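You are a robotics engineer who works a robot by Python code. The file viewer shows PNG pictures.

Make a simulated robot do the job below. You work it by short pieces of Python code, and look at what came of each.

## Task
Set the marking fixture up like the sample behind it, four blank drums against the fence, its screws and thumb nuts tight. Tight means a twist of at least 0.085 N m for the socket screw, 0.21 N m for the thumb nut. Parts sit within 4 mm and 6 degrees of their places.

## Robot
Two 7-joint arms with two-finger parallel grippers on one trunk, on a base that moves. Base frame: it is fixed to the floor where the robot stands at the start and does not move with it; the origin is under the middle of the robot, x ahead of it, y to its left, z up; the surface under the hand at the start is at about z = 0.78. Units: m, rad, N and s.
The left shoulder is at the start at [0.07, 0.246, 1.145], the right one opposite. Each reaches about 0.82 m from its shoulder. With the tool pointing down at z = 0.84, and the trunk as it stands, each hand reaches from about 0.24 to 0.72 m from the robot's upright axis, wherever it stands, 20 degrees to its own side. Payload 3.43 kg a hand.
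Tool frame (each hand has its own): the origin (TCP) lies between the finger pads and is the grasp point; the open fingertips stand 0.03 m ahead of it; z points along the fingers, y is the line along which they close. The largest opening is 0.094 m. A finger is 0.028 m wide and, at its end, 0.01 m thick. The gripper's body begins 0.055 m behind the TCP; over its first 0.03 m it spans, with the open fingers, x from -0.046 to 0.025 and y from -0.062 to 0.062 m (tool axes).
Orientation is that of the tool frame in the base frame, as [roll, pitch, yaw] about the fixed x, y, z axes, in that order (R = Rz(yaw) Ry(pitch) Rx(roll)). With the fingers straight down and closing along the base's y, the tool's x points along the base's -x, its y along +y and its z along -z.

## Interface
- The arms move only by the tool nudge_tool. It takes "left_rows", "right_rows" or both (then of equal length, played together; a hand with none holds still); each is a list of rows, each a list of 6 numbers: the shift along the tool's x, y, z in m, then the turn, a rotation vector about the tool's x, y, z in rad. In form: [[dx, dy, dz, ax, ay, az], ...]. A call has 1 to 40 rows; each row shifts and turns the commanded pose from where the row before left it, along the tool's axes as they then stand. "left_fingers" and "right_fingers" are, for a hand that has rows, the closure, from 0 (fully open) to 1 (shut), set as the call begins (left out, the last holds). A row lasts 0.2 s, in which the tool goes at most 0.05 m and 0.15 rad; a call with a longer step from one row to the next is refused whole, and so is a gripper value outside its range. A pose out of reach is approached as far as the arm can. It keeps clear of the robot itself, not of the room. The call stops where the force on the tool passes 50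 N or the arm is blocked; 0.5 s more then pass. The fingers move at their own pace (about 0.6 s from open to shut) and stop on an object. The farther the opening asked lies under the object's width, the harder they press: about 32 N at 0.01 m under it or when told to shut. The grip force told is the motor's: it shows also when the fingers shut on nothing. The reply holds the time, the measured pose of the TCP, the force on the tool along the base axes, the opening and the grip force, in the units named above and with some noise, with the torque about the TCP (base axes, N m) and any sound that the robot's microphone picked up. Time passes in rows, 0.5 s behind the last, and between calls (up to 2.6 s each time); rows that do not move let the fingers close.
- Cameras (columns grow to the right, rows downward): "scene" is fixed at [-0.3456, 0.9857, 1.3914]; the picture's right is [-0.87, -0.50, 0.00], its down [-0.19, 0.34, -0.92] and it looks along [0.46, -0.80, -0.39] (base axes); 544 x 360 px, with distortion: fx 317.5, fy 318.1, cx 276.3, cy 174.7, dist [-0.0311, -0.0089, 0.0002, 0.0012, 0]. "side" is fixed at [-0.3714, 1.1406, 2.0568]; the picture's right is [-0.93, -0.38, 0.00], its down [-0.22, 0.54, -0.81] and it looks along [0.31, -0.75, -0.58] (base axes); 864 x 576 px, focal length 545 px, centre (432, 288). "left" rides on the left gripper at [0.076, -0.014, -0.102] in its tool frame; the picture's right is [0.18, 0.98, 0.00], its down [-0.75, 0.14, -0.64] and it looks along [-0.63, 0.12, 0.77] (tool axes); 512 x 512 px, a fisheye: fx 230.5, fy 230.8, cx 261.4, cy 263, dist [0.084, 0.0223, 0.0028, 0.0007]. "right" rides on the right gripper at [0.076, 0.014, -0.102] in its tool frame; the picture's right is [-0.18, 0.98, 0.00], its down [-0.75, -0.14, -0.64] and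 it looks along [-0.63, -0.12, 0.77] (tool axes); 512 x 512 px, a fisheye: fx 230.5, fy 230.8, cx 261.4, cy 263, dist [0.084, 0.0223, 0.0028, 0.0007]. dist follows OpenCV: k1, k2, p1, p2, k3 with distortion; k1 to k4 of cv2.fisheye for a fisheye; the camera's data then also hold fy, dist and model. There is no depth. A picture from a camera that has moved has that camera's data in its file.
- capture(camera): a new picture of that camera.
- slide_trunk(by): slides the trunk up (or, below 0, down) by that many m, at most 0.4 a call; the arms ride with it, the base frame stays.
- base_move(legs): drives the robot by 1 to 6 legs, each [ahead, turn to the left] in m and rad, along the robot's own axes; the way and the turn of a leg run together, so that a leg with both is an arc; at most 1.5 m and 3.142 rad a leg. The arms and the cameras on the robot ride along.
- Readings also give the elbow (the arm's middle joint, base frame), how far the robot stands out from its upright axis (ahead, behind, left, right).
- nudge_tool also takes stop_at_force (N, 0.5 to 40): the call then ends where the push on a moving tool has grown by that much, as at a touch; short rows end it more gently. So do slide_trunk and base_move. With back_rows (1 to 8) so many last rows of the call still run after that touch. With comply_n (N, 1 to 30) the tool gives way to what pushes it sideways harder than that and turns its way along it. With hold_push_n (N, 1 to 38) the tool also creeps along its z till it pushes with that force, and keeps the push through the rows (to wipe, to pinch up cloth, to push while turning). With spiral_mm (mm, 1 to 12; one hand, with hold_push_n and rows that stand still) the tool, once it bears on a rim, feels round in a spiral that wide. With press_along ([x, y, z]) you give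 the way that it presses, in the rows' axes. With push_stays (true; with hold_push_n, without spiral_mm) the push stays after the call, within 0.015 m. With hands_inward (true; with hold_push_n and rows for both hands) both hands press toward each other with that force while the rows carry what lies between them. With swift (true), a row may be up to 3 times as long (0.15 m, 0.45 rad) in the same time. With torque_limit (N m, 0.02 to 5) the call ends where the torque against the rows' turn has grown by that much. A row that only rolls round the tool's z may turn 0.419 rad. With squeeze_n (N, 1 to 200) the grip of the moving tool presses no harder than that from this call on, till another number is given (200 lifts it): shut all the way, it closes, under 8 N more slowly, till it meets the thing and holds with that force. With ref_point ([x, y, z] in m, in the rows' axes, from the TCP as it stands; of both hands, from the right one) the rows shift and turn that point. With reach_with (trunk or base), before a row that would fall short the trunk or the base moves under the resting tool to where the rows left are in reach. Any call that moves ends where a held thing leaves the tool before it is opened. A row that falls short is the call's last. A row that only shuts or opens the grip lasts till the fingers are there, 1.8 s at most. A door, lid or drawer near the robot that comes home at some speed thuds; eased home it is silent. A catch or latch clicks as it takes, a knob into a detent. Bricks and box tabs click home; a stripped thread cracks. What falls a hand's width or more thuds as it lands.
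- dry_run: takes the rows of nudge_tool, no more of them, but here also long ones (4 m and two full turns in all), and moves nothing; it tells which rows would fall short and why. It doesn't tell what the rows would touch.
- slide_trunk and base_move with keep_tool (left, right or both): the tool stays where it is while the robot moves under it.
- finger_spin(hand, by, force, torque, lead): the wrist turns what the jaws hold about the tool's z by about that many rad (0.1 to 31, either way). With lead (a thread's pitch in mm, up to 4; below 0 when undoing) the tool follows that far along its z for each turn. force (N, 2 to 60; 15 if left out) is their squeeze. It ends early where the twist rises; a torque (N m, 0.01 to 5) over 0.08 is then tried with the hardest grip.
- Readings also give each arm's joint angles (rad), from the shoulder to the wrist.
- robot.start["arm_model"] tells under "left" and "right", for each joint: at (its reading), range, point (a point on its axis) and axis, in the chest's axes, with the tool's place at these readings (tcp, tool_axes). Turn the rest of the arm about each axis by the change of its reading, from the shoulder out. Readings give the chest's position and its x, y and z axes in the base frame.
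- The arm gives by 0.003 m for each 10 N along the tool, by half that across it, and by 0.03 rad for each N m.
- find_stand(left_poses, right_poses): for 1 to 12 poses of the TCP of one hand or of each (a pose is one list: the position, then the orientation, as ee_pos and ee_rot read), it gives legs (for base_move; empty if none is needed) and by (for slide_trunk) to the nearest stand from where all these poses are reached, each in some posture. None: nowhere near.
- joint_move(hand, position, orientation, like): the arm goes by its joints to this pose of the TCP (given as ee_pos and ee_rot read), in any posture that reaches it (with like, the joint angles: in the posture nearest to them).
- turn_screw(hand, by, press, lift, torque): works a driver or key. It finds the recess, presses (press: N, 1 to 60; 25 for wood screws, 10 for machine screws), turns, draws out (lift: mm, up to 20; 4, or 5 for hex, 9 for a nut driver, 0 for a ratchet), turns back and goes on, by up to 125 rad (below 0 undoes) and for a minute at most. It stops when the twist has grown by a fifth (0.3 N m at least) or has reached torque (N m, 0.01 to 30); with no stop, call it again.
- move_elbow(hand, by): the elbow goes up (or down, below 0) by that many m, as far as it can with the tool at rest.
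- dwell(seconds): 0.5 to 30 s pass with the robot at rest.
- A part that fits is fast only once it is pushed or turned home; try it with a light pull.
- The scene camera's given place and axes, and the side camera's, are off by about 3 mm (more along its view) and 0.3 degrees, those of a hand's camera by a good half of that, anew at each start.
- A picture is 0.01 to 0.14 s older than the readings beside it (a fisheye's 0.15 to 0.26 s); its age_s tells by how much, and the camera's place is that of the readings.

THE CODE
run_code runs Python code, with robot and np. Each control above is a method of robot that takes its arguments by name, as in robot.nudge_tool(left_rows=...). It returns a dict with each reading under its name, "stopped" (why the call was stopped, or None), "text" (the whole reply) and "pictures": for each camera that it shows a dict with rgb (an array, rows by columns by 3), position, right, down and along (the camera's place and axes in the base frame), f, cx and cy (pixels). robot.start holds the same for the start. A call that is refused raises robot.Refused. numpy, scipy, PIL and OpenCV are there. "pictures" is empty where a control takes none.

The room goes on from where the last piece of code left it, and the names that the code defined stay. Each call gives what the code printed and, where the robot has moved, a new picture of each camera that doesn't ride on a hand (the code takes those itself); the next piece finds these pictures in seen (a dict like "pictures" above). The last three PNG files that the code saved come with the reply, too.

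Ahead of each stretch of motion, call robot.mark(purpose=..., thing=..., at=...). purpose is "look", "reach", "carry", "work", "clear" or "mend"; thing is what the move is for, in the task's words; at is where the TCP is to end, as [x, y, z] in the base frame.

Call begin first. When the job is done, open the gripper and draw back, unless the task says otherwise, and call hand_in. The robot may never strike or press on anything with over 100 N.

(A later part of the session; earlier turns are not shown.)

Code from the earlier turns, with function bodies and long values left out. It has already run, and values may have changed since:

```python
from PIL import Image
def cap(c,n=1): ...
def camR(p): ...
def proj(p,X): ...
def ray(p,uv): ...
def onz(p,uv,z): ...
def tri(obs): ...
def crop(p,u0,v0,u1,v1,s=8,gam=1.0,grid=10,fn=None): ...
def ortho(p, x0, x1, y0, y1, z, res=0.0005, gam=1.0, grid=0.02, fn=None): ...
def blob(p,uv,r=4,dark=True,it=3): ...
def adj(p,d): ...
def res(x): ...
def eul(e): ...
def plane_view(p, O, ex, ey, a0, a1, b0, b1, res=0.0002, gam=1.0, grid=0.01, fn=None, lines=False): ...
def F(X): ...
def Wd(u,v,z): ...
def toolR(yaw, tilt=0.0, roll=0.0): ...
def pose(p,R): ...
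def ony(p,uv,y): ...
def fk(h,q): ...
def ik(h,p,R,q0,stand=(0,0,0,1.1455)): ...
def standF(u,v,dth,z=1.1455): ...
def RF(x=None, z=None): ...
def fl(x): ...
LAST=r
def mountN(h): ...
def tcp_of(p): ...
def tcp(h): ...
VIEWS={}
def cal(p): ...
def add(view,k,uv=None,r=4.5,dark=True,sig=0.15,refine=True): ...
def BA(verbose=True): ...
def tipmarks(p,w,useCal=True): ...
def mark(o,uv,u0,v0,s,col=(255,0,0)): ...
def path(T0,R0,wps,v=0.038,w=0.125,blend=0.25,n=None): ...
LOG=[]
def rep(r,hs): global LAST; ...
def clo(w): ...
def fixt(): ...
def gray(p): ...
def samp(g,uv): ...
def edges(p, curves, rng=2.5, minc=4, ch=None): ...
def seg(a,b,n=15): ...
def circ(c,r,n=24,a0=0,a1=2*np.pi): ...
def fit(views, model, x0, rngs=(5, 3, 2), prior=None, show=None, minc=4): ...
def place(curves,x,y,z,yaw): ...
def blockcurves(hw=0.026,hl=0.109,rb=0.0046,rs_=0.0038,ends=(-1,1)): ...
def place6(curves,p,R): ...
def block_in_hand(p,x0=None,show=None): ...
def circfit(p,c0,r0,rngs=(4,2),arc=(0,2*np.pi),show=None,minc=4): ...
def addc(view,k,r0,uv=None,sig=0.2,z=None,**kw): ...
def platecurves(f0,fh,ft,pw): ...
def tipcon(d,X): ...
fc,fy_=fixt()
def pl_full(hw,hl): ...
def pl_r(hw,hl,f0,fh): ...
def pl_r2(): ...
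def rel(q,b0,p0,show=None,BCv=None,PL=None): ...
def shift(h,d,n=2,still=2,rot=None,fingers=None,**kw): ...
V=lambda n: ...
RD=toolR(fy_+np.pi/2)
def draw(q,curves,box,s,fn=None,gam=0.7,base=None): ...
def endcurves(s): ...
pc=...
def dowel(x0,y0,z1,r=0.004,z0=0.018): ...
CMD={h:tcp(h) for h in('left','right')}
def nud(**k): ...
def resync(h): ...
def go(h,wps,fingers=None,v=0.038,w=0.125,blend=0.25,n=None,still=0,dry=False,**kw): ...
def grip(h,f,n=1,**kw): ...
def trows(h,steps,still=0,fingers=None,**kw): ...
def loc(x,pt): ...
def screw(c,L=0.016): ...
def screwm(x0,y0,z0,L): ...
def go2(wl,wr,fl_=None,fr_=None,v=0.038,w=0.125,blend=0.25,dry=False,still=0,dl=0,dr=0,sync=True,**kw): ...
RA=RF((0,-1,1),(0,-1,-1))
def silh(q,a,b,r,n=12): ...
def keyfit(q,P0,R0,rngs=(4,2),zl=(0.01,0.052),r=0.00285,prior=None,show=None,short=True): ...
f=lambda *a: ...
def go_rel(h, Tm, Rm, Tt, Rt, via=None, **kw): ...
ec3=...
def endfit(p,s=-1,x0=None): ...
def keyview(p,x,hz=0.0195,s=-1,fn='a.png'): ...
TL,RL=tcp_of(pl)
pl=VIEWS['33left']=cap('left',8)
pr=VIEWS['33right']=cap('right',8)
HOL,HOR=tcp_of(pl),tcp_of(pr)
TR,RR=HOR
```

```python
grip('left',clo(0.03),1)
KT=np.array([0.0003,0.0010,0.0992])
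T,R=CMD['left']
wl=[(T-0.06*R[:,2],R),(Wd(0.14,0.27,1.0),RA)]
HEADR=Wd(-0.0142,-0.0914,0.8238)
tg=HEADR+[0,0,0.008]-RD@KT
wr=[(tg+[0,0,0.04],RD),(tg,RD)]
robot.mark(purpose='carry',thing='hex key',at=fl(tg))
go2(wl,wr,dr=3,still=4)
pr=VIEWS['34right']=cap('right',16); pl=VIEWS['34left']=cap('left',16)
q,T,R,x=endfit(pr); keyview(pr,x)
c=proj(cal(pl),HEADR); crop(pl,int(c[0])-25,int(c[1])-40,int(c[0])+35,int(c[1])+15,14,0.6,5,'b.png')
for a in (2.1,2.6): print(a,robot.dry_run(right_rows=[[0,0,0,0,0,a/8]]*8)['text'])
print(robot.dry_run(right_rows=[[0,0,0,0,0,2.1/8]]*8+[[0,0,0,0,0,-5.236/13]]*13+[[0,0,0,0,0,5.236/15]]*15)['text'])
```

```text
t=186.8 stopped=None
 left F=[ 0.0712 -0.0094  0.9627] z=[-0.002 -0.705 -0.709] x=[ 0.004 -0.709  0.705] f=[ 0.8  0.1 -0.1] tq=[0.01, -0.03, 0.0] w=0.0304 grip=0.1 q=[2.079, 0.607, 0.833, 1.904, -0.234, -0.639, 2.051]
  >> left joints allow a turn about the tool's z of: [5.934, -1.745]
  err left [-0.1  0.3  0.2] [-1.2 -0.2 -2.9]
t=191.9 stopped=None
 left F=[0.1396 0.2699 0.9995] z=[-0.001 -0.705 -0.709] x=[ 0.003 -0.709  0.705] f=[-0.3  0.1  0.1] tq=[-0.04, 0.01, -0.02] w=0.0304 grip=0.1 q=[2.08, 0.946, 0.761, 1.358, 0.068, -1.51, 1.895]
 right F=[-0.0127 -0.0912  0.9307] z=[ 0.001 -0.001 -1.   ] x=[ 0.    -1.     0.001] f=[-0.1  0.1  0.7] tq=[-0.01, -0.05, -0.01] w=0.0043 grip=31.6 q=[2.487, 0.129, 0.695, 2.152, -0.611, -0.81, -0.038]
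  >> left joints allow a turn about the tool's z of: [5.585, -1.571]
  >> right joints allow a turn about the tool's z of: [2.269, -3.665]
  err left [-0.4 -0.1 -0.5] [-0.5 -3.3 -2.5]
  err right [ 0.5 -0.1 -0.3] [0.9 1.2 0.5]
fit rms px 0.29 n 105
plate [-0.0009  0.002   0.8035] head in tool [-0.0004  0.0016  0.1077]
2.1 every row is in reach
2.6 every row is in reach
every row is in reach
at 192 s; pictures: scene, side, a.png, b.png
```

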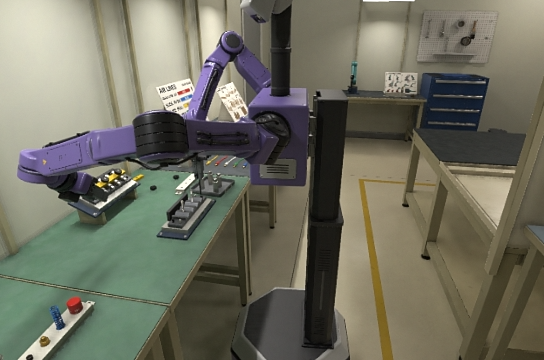

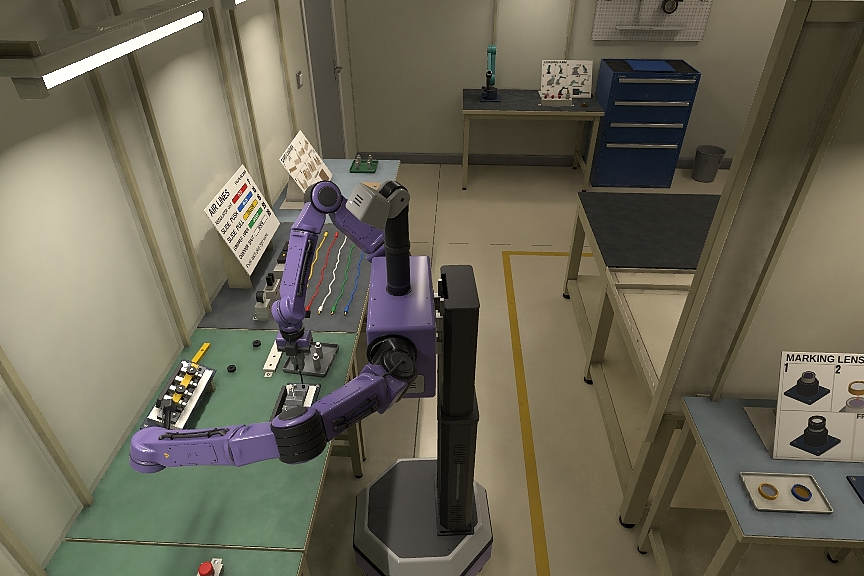

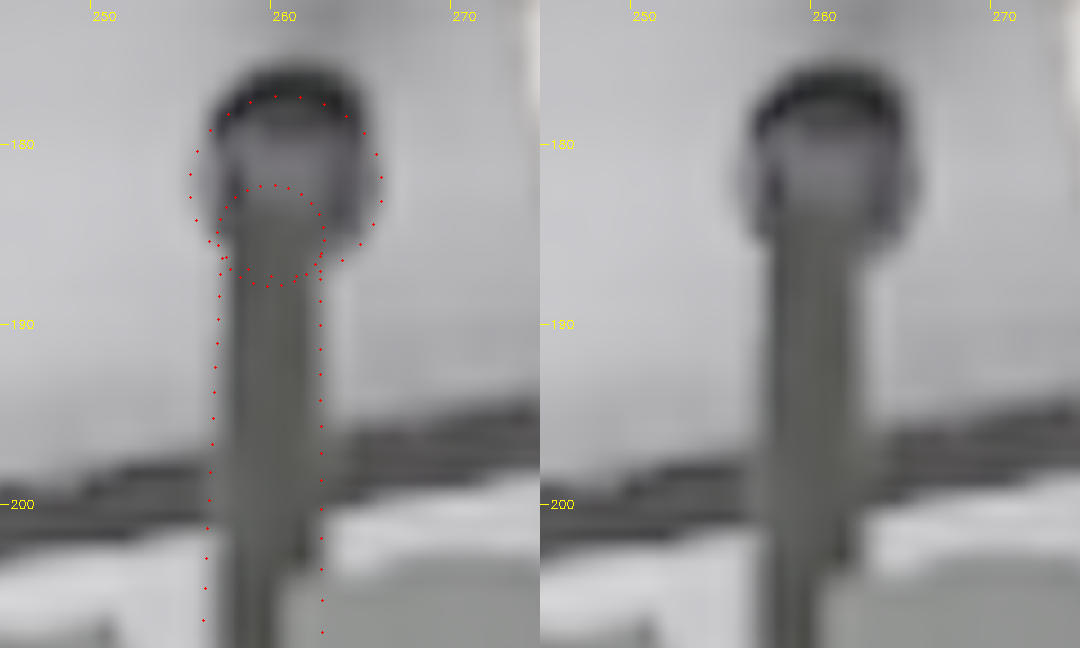

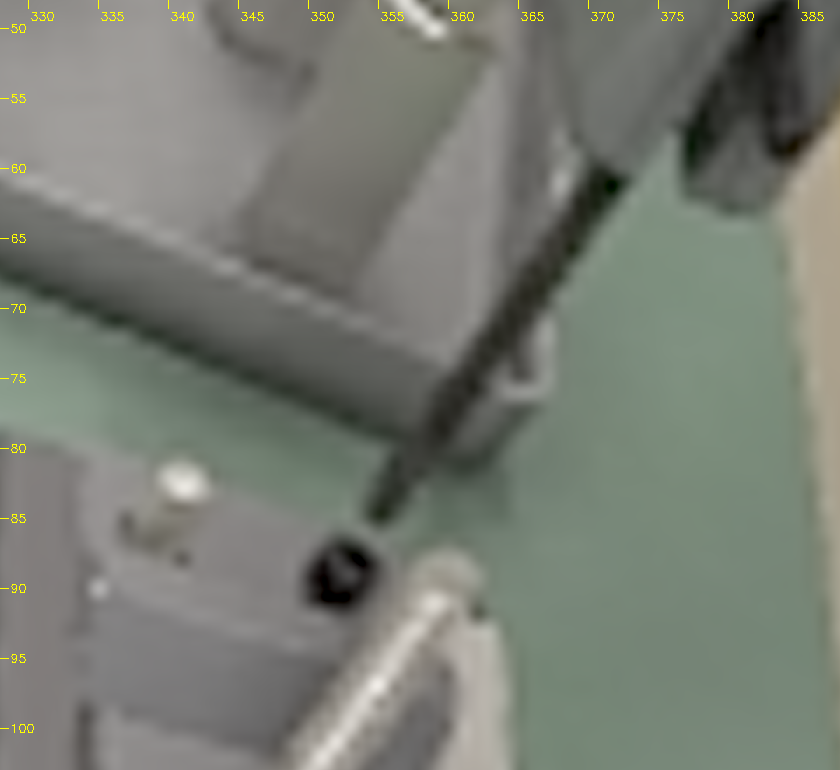

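```python
import inspect
pR=cap('right',6); pL=cap('left',4); pS=cap('side',3)
print(pR['read'])
Image.fromarray(np.hstack([np.clip(pR['rgb'],0,255).astype(np.uint8),np.clip(pL['rgb'],0,255).astype(np.uint8)])).save('b.png')
Image.fromarray(np.clip(pS['rgb'],0,255).astype(np.uint8)).save('c.png')
q,T,R,x=endfit(pR); keyview(pR,x,fn='a.png')
print(F(T),CMD['right'][0],F(CMD['right'][0]))
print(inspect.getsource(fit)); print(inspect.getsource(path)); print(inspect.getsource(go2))
```

```text
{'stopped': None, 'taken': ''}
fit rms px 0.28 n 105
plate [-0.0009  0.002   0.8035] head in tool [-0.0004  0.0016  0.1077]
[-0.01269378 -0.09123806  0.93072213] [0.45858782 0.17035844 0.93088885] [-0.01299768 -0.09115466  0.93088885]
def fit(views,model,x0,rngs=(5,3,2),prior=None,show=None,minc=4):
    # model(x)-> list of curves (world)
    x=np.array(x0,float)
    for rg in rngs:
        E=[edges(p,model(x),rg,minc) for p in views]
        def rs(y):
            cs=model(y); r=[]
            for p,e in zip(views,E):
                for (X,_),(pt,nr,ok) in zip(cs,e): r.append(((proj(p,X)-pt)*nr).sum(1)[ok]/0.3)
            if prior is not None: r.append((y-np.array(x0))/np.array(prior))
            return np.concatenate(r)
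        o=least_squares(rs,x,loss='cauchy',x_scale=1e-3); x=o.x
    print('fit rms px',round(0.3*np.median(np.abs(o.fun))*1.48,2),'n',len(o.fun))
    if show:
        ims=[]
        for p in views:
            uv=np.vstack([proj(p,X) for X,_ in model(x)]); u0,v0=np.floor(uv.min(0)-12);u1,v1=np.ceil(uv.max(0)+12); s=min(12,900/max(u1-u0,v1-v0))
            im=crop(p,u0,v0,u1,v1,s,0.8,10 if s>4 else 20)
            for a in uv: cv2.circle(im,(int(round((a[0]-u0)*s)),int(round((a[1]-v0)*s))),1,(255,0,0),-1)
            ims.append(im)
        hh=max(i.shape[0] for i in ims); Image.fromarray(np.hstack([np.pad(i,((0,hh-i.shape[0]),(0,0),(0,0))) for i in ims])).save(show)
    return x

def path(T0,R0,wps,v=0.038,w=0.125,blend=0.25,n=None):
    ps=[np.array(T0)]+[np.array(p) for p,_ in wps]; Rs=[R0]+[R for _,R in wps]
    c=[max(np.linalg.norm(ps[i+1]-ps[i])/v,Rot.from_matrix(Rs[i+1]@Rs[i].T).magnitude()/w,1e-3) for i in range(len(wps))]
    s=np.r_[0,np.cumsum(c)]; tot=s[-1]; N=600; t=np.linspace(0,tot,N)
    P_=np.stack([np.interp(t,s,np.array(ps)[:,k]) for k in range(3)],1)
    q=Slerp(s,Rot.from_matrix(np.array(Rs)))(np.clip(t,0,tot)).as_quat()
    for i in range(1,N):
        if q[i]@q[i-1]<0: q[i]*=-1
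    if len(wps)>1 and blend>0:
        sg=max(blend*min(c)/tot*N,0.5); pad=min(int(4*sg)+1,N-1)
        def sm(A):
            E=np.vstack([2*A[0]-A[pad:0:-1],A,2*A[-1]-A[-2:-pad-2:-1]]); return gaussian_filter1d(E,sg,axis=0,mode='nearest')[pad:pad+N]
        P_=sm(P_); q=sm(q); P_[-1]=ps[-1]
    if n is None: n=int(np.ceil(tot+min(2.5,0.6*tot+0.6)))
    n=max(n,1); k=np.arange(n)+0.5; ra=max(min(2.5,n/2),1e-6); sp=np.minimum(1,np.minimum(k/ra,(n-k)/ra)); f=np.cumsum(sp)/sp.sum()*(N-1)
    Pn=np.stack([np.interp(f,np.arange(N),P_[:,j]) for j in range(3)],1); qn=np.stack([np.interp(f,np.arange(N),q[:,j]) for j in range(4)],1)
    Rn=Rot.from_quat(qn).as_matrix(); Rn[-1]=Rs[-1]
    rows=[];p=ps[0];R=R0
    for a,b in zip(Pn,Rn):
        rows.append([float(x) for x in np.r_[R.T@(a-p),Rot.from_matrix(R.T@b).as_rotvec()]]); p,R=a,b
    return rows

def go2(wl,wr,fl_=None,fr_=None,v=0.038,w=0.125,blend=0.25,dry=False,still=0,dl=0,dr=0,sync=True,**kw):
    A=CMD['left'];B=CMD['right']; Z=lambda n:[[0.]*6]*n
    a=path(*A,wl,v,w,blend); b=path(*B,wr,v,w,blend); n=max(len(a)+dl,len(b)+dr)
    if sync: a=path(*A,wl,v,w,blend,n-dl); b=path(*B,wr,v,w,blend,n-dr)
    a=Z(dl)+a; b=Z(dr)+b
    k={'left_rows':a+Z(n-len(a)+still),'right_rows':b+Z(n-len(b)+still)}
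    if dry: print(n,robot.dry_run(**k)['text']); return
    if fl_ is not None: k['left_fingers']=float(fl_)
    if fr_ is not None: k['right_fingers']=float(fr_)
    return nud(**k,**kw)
at 192 s; pictures: b.png, c.png, a.png
```

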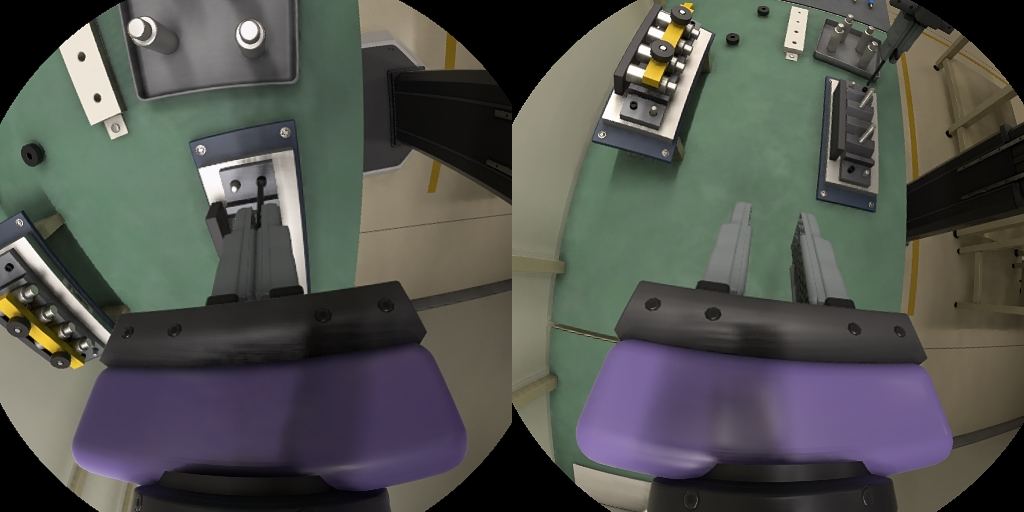

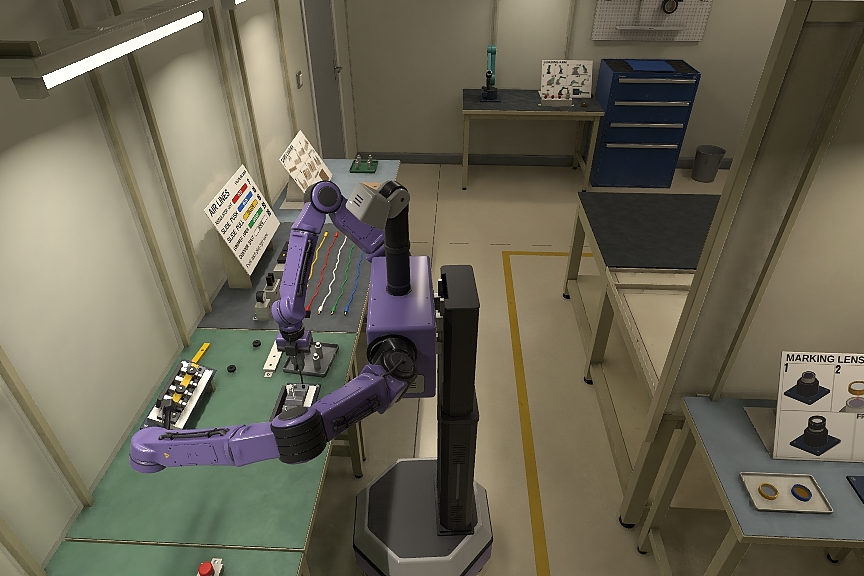

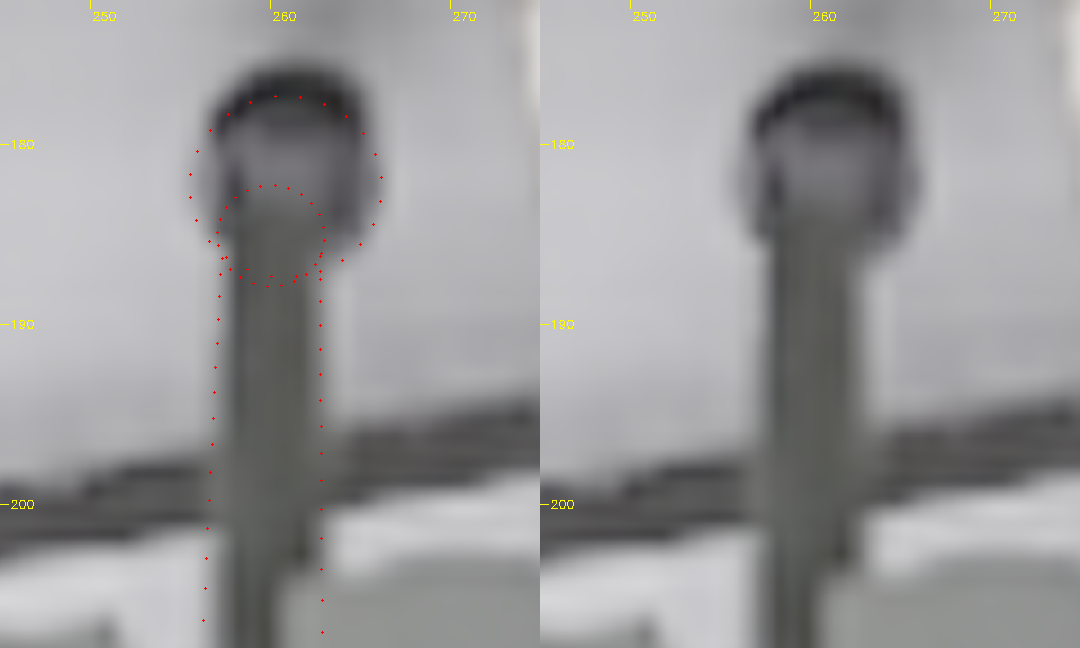

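```python
robot.mark(purpose='work',thing='socket screw',at=[float(a) for a in Wd(-0.0134,-0.0914,0.9200)])
r=trows('right',[((-0.0006,0.0006,0.004),1),((0,0,0.0075),5)],still=3,stop_at_force=2.5)
pR=cap('right',6); q,T,R,x=endfit(pR); keyview(pR,x,fn='a.png')
pL=cap('left',6); crop(cal(pL),335,65,375,105,18,0.6,10,'b.png');
```

```text
t=193.7 stopped=stopped in row 7 (right hand): the force on the tool changed by as much as was asked; the commanded pose now lies on the row's line, as far along as the tool got
 right F=[-0.0127 -0.0903  0.9223] z=[ 0.003 -0.004 -1.   ] x=[ 0.001 -1.     0.004] f=[-1.  -0.6  0.7] tq=[-0.06, -0.05, -0.01] w=0.0043 grip=32.2 q=[2.471, 0.108, 0.686, 2.149, -0.628, -0.784, -0.035]
  >> right joints allow a turn about the tool's z of: [2.094, -3.665]
  >> stopped in row 7 (right hand): the force on the tool changed by as much as was asked; the commanded pose now lies on the row's line, as far along as the tool got
  err right [0.9 0.3 2.9] [2.6 3.6 0. ]
fit rms px 0.17 n 105
plate [-1.000e-04  2.400e-03  8.033e-01] head in tool [-0.0001  0.0008  0.0994]
at 194 s; pictures: scene, side, a.png, b.png
```

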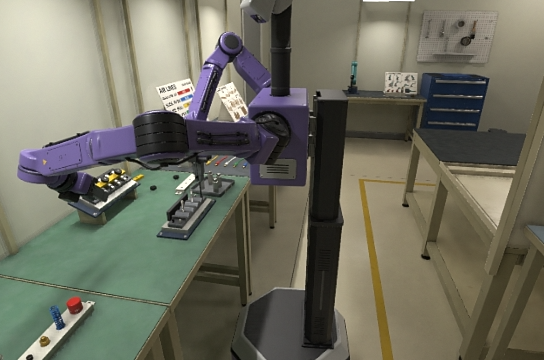

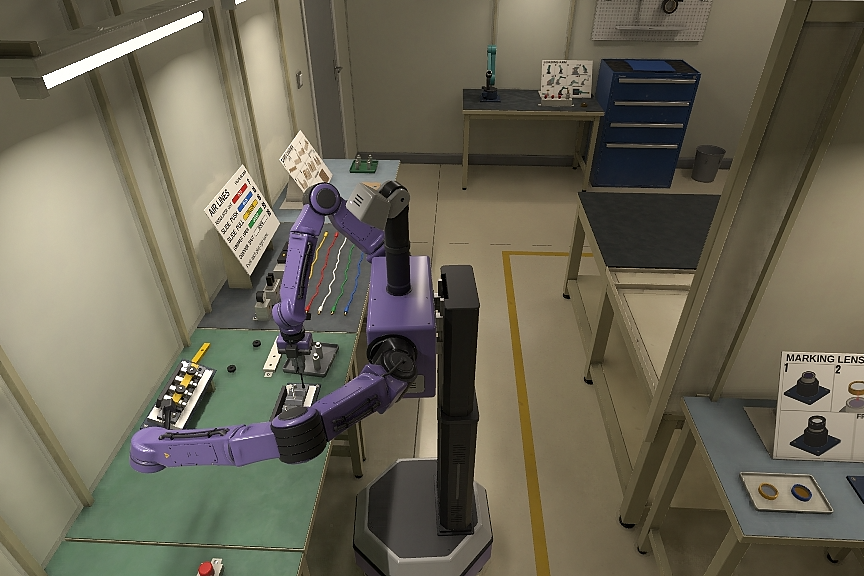

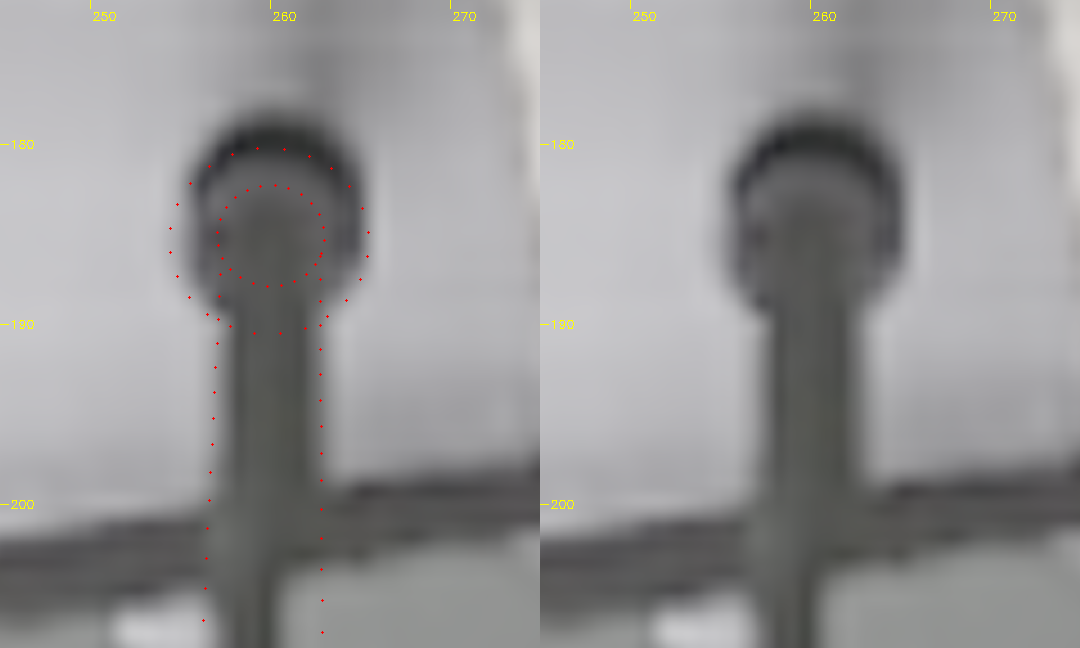

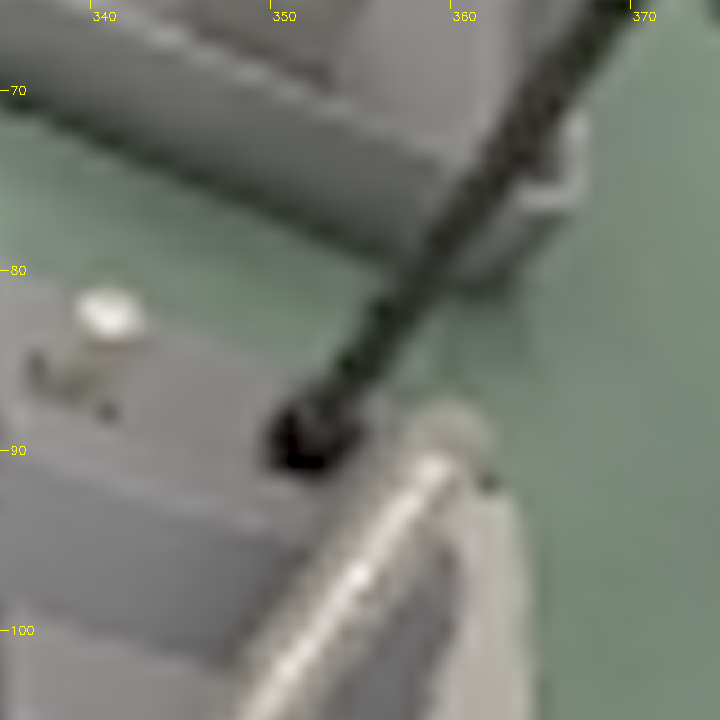

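```python
r=trows('right',[((0,0,0,0,0,0.1),1),((0,0,0,0,0,1.98),9)],still=2,hold_push_n=4,torque_limit=0.2)
pR=cap('right',6); crop(cal(pR),235,160,285,210,16,0.5,10,'a.png')
pL=cap('left',6); crop(cal(pL),335,65,375,105,18,0.6,10,'b.png');
```

```text
t=196.5 stopped=None
 right F=[-0.0127 -0.0916  0.9225] z=[ 0.001 -0.004 -1.   ] x=[-0.871  0.491 -0.003] f=[ 0.3 -0.2  6. ] tq=[-0.07, -0.03, -0.01] w=0.0043 grip=31.3 q=[2.742, -0.297, 0.51, 2.145, 0.237, -0.59, 1.267]
  >> right joints allow a turn about the tool's z of: [0.0, -5.585]
  err right [ 0.  -1.3  0.2] [ 2.3 -1.7  4.7]
at 197 s; pictures: scene, side, a.png, b.png
```

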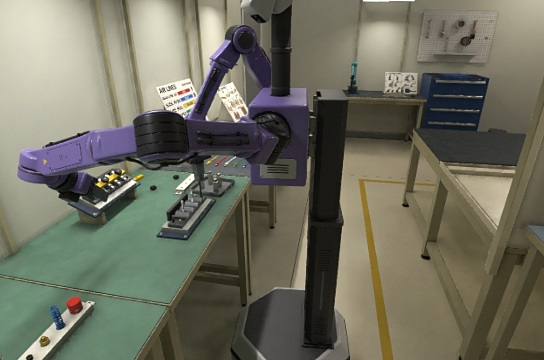

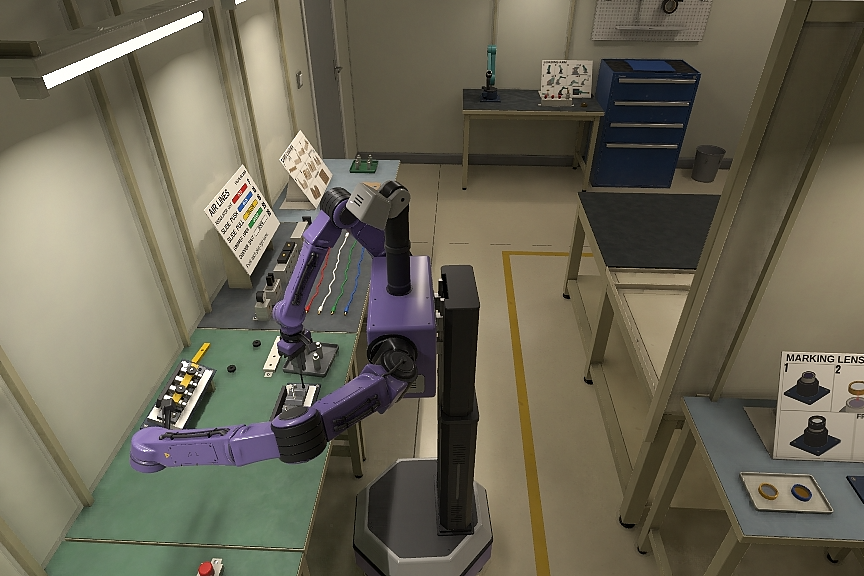

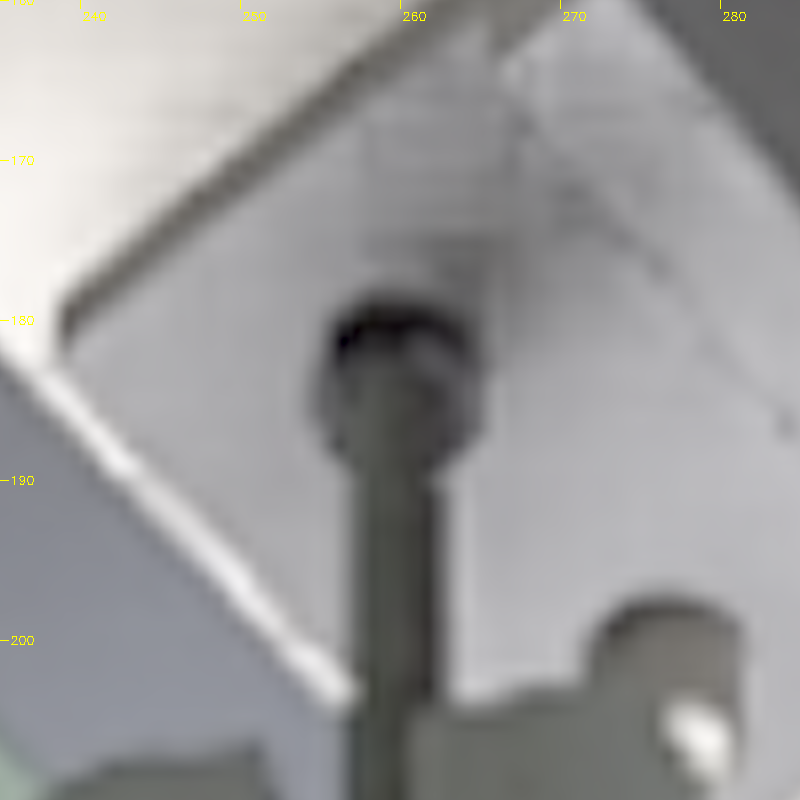

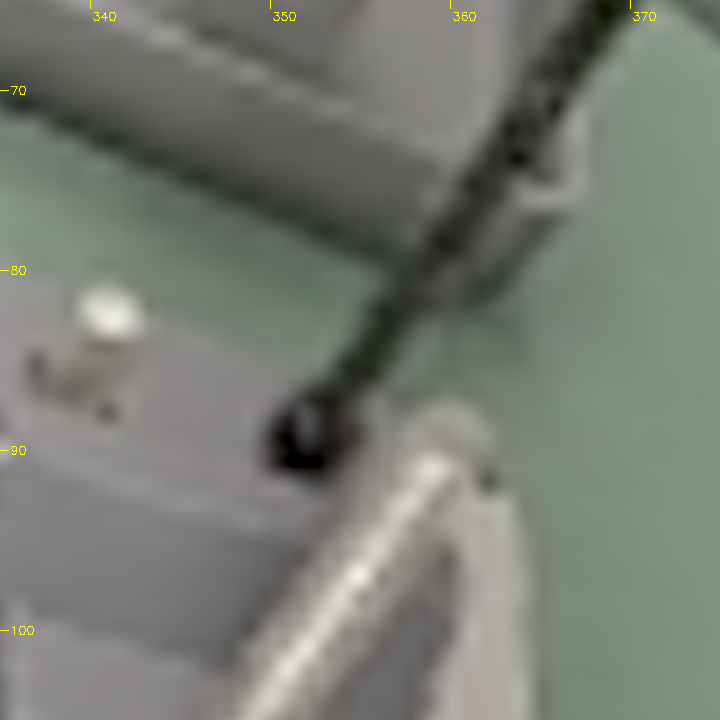

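```python
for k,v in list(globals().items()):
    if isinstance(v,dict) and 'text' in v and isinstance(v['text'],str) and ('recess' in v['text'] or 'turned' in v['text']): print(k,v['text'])
print(LAST['text'])
pR=cap('right',16); q=cal(pR); T,R=tcp_of(pR)
a=crop(q,248,172,272,196,30,0.5,5); 
g=pR['rgb'].mean(2)
np.set_printoptions(linewidth=200)
print(np.round(g[175:194,252:269]).astype(int))
Image.fromarray(a).save('a.png')
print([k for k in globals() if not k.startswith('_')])
```

```text
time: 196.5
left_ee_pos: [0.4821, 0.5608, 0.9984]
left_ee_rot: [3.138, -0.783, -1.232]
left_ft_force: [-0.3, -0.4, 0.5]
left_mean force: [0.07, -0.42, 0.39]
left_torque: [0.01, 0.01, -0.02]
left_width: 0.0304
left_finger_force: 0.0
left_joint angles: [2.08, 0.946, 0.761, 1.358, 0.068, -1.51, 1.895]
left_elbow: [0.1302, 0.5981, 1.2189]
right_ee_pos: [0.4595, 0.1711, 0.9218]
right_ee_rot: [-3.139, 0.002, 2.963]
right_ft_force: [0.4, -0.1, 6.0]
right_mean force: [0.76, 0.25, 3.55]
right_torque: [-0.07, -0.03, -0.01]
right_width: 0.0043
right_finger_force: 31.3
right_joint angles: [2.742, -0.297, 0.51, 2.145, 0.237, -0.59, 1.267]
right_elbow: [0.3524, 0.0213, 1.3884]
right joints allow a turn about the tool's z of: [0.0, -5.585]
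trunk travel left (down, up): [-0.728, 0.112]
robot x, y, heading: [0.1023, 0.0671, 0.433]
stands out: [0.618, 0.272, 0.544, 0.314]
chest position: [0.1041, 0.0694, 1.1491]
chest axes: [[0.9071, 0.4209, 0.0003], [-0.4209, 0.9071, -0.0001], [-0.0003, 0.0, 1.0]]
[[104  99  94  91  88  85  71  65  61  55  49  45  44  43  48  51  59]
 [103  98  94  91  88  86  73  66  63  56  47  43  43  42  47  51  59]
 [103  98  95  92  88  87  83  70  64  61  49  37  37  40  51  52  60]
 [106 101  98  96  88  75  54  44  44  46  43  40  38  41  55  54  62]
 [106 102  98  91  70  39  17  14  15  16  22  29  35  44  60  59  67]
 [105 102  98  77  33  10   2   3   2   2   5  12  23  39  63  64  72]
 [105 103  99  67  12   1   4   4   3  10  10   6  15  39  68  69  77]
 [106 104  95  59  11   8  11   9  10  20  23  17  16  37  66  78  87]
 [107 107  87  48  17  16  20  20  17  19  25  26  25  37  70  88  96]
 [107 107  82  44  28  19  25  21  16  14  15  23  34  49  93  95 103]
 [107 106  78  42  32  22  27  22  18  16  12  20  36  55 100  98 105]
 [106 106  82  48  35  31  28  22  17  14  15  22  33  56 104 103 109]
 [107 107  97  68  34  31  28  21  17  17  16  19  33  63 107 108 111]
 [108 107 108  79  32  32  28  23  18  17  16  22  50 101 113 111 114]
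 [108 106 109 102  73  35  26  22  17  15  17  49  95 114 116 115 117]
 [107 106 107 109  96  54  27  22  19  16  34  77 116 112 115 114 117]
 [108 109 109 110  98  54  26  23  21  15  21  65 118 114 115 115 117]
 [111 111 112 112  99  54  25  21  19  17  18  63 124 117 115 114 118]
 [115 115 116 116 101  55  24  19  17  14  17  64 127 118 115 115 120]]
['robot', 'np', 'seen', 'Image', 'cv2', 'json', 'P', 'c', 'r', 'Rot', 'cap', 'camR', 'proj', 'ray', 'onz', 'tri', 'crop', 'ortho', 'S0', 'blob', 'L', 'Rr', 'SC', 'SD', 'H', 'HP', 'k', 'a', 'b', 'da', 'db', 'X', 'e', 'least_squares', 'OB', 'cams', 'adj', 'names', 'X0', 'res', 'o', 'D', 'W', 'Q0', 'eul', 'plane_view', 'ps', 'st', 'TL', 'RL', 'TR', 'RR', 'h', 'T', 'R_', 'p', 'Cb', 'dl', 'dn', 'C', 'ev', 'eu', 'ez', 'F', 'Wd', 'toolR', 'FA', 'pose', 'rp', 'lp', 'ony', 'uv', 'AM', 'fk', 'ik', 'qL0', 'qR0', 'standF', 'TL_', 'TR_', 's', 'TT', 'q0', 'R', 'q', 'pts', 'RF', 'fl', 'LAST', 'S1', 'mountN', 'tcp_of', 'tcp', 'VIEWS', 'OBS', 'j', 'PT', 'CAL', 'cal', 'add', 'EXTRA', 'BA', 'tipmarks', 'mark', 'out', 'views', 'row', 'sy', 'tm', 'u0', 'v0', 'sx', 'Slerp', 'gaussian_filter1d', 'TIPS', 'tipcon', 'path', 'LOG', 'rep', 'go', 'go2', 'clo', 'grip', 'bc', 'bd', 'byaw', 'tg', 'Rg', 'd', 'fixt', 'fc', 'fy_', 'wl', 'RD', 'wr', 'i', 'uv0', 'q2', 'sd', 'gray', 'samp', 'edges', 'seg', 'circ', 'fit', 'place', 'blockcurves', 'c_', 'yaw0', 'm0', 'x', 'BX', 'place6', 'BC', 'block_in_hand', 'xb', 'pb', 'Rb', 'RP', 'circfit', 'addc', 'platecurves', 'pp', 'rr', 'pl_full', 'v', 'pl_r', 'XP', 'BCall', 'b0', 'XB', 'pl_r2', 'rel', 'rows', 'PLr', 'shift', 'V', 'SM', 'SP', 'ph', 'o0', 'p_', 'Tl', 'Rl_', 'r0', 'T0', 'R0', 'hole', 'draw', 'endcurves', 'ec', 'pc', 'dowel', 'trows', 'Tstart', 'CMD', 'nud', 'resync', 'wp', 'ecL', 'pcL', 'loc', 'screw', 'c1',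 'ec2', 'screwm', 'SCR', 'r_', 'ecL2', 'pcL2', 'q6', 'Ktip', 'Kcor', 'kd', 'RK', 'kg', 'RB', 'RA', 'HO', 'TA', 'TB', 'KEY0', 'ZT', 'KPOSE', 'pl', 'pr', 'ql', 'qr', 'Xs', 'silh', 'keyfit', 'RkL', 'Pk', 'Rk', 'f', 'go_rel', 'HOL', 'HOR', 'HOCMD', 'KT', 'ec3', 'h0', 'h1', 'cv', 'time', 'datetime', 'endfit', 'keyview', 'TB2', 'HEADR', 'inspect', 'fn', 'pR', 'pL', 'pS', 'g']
at 197 s; pictures: a.png
```

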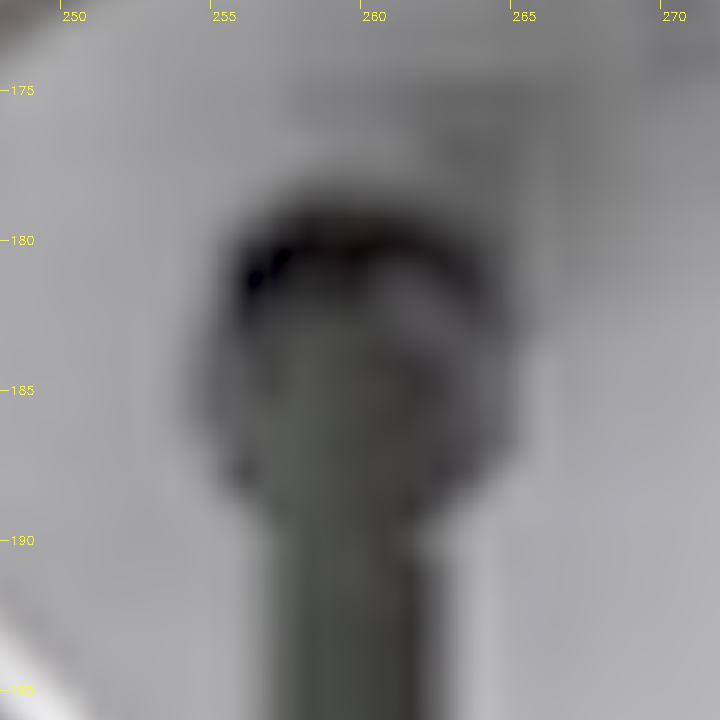

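```python
print(F(T).round(5), [F(l[1]).round(5) for l in LOG[-6:]], [l[3] for l in LOG[-6:]])
for i in range(3): print(F(tcp('right')[0]).round(5))
L0=cap('left',24)
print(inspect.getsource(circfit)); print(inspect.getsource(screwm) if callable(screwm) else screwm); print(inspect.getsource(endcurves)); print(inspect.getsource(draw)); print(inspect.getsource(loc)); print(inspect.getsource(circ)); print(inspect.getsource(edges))
x=fit([q],lambda x:place(pc+ec3,*x[:4]),[*Wd(-0.0013,0.0012,0.804),fy_],rngs=(4,3,2,1.5),show='a.png'); x=np.r_[x,x[0],x[1],x[3]]
print(F(x[:3]),np.degrees(x[3]))
h0=loc(x,[-0.013,-0.093,0.0195]); print(R.T@(h0-T))
cv=place6([circ(KT,0.0027)],T,R)+[circ(h0,0.005),circ(h0-[0,0,0.006],0.005)]
Image.fromarray(draw(q,cv,(245,172,275,208),22,gam=0.45)).save('b.png')
```

```text
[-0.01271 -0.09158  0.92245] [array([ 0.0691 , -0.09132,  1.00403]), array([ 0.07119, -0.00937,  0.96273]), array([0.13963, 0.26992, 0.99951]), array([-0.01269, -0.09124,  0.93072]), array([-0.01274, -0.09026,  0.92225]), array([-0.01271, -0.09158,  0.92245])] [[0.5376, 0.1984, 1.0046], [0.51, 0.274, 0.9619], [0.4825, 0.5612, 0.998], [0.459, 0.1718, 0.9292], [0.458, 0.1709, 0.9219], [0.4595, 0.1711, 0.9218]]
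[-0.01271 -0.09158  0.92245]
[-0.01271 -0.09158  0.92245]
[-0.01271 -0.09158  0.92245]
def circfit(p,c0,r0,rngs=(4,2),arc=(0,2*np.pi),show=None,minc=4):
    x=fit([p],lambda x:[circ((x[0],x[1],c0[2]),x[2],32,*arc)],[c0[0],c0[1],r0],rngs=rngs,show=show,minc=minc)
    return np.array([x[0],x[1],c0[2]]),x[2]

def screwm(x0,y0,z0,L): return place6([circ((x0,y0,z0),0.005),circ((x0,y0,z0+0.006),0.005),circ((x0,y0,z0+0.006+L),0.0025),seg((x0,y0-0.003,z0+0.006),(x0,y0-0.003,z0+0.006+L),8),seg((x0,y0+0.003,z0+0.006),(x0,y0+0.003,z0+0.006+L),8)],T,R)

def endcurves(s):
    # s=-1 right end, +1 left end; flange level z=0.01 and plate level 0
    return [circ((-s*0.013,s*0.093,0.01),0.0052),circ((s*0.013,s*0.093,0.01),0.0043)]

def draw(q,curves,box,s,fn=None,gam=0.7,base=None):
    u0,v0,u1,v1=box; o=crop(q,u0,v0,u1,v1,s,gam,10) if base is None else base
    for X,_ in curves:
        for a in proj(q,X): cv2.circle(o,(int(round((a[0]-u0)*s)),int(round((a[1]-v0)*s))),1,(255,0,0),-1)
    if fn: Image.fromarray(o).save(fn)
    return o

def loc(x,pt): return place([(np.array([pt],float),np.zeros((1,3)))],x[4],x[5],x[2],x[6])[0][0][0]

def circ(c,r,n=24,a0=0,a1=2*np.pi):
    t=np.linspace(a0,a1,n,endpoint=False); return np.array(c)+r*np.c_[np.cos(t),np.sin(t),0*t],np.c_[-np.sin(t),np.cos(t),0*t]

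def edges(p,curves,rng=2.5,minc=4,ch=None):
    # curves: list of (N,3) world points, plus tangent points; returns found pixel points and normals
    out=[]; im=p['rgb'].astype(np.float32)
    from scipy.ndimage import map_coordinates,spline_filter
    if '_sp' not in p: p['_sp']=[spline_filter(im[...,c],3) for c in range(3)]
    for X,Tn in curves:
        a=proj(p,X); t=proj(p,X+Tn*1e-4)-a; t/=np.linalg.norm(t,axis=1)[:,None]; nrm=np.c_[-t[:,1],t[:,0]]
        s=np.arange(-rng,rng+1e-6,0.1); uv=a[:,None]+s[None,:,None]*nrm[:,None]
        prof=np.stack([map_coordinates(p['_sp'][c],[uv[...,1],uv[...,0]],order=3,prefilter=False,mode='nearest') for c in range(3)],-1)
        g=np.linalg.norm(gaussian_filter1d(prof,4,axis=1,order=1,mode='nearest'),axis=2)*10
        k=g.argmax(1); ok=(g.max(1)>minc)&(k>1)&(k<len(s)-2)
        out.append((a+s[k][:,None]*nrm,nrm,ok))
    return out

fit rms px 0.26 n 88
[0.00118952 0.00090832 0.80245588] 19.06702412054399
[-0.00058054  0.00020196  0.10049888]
at 197 s; pictures: a.png, b.png
```

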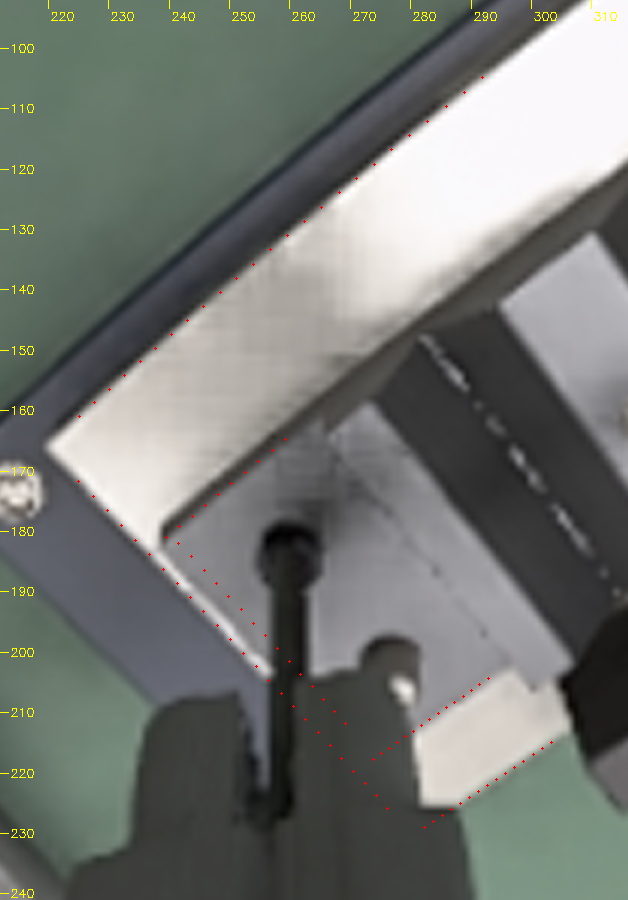

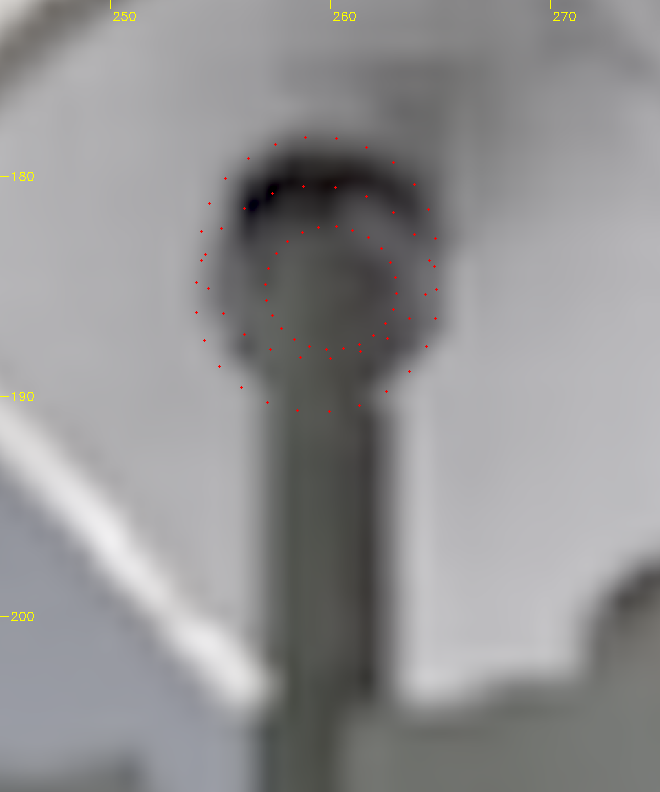

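```python
def headfit(p,hz,show=None):
    # head centre in my tool frame, with its top at tool z=hz
    q=cal(p); T,R=tcp_of(p)
    def m(x):
        return place6([circ((x[0],x[1],hz+0.0055),x[2],12,-1.15,1.35),circ((x[0],x[1],hz+0.0003),x[2],7,1.35,2.5),circ((x[0],x[1],hz+0.0003),x[2],7,-2.35,-1.2)],T,R)
    x=fit([q],m,[KT[0],KT[1],0.0048],rngs=(3,2,1.5),prior=[0.01,0.01,0.0003])
    if show:
        a=draw(q,m(x)+place6([circ(KT,0.0027)],T,R),(246,171,274,203),18,gam=0.45); Image.fromarray(np.hstack([a,crop(q,246,171,274,203,18,0.45,10)])).save(show)
    print('head - tip (mm)',((x[:2]-KT[:2])*1000).round(2),'r',round(x[2]*1000,2)); return x[:2]-KT[:2]
headfit(pR,0.0992,'c.png')
def rollrows(a,m=0.415):
    n=int(np.ceil(abs(a)/m+1)); w=np.ones(n); w[0]=w[-1]=0.5; w*=a/w.sum(); return [[0,0,0,0,0,float(x)] for x in w]
rows=[[0,0,-0.005,0,0,0],[0,0,-0.0005,0,0,-0.05]]+rollrows(-5.236+0.05)+[[0,0,0.003,0,0,0]]+[[0.]*6]*3
r=nud(right_rows=rows)
pR=cap('right',8); headfit(pR,0.1015,'a.png'); L1=cap('left',24)
Image.fromarray(np.hstack([crop(cal(a),340,72,368,100,18,0.6,10) for a in (L0,L1)])).save('b.png')
```

```text
fit rms px 0.23 n 29
head - tip (mm) [-0.33 -0.18] r 4.96
t=200.6 stopped=None
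 right F=[-0.0141 -0.0901  0.9235] z=[ 0.004 -0.006 -1.   ] x=[-0.018  1.    -0.006] f=[0.3 0.3 0.1] tq=[0.02, 0.0, 0.01] w=0.0042 grip=32.5 q=[1.881, 0.536, 1.183, 2.147, -1.035, -1.482, -2.66]
  >> right joints allow a turn about the tool's z of: [5.76, -0.524]
  err right [-1.4  1.5 -1.4] [-2.7 -4.6 -3.4]
fit rms px 0.15 n 29
head - tip (mm) [-1.25 -0.17] r 4.87
at 201 s; pictures: scene, side, c.png, a.png, b.png
```

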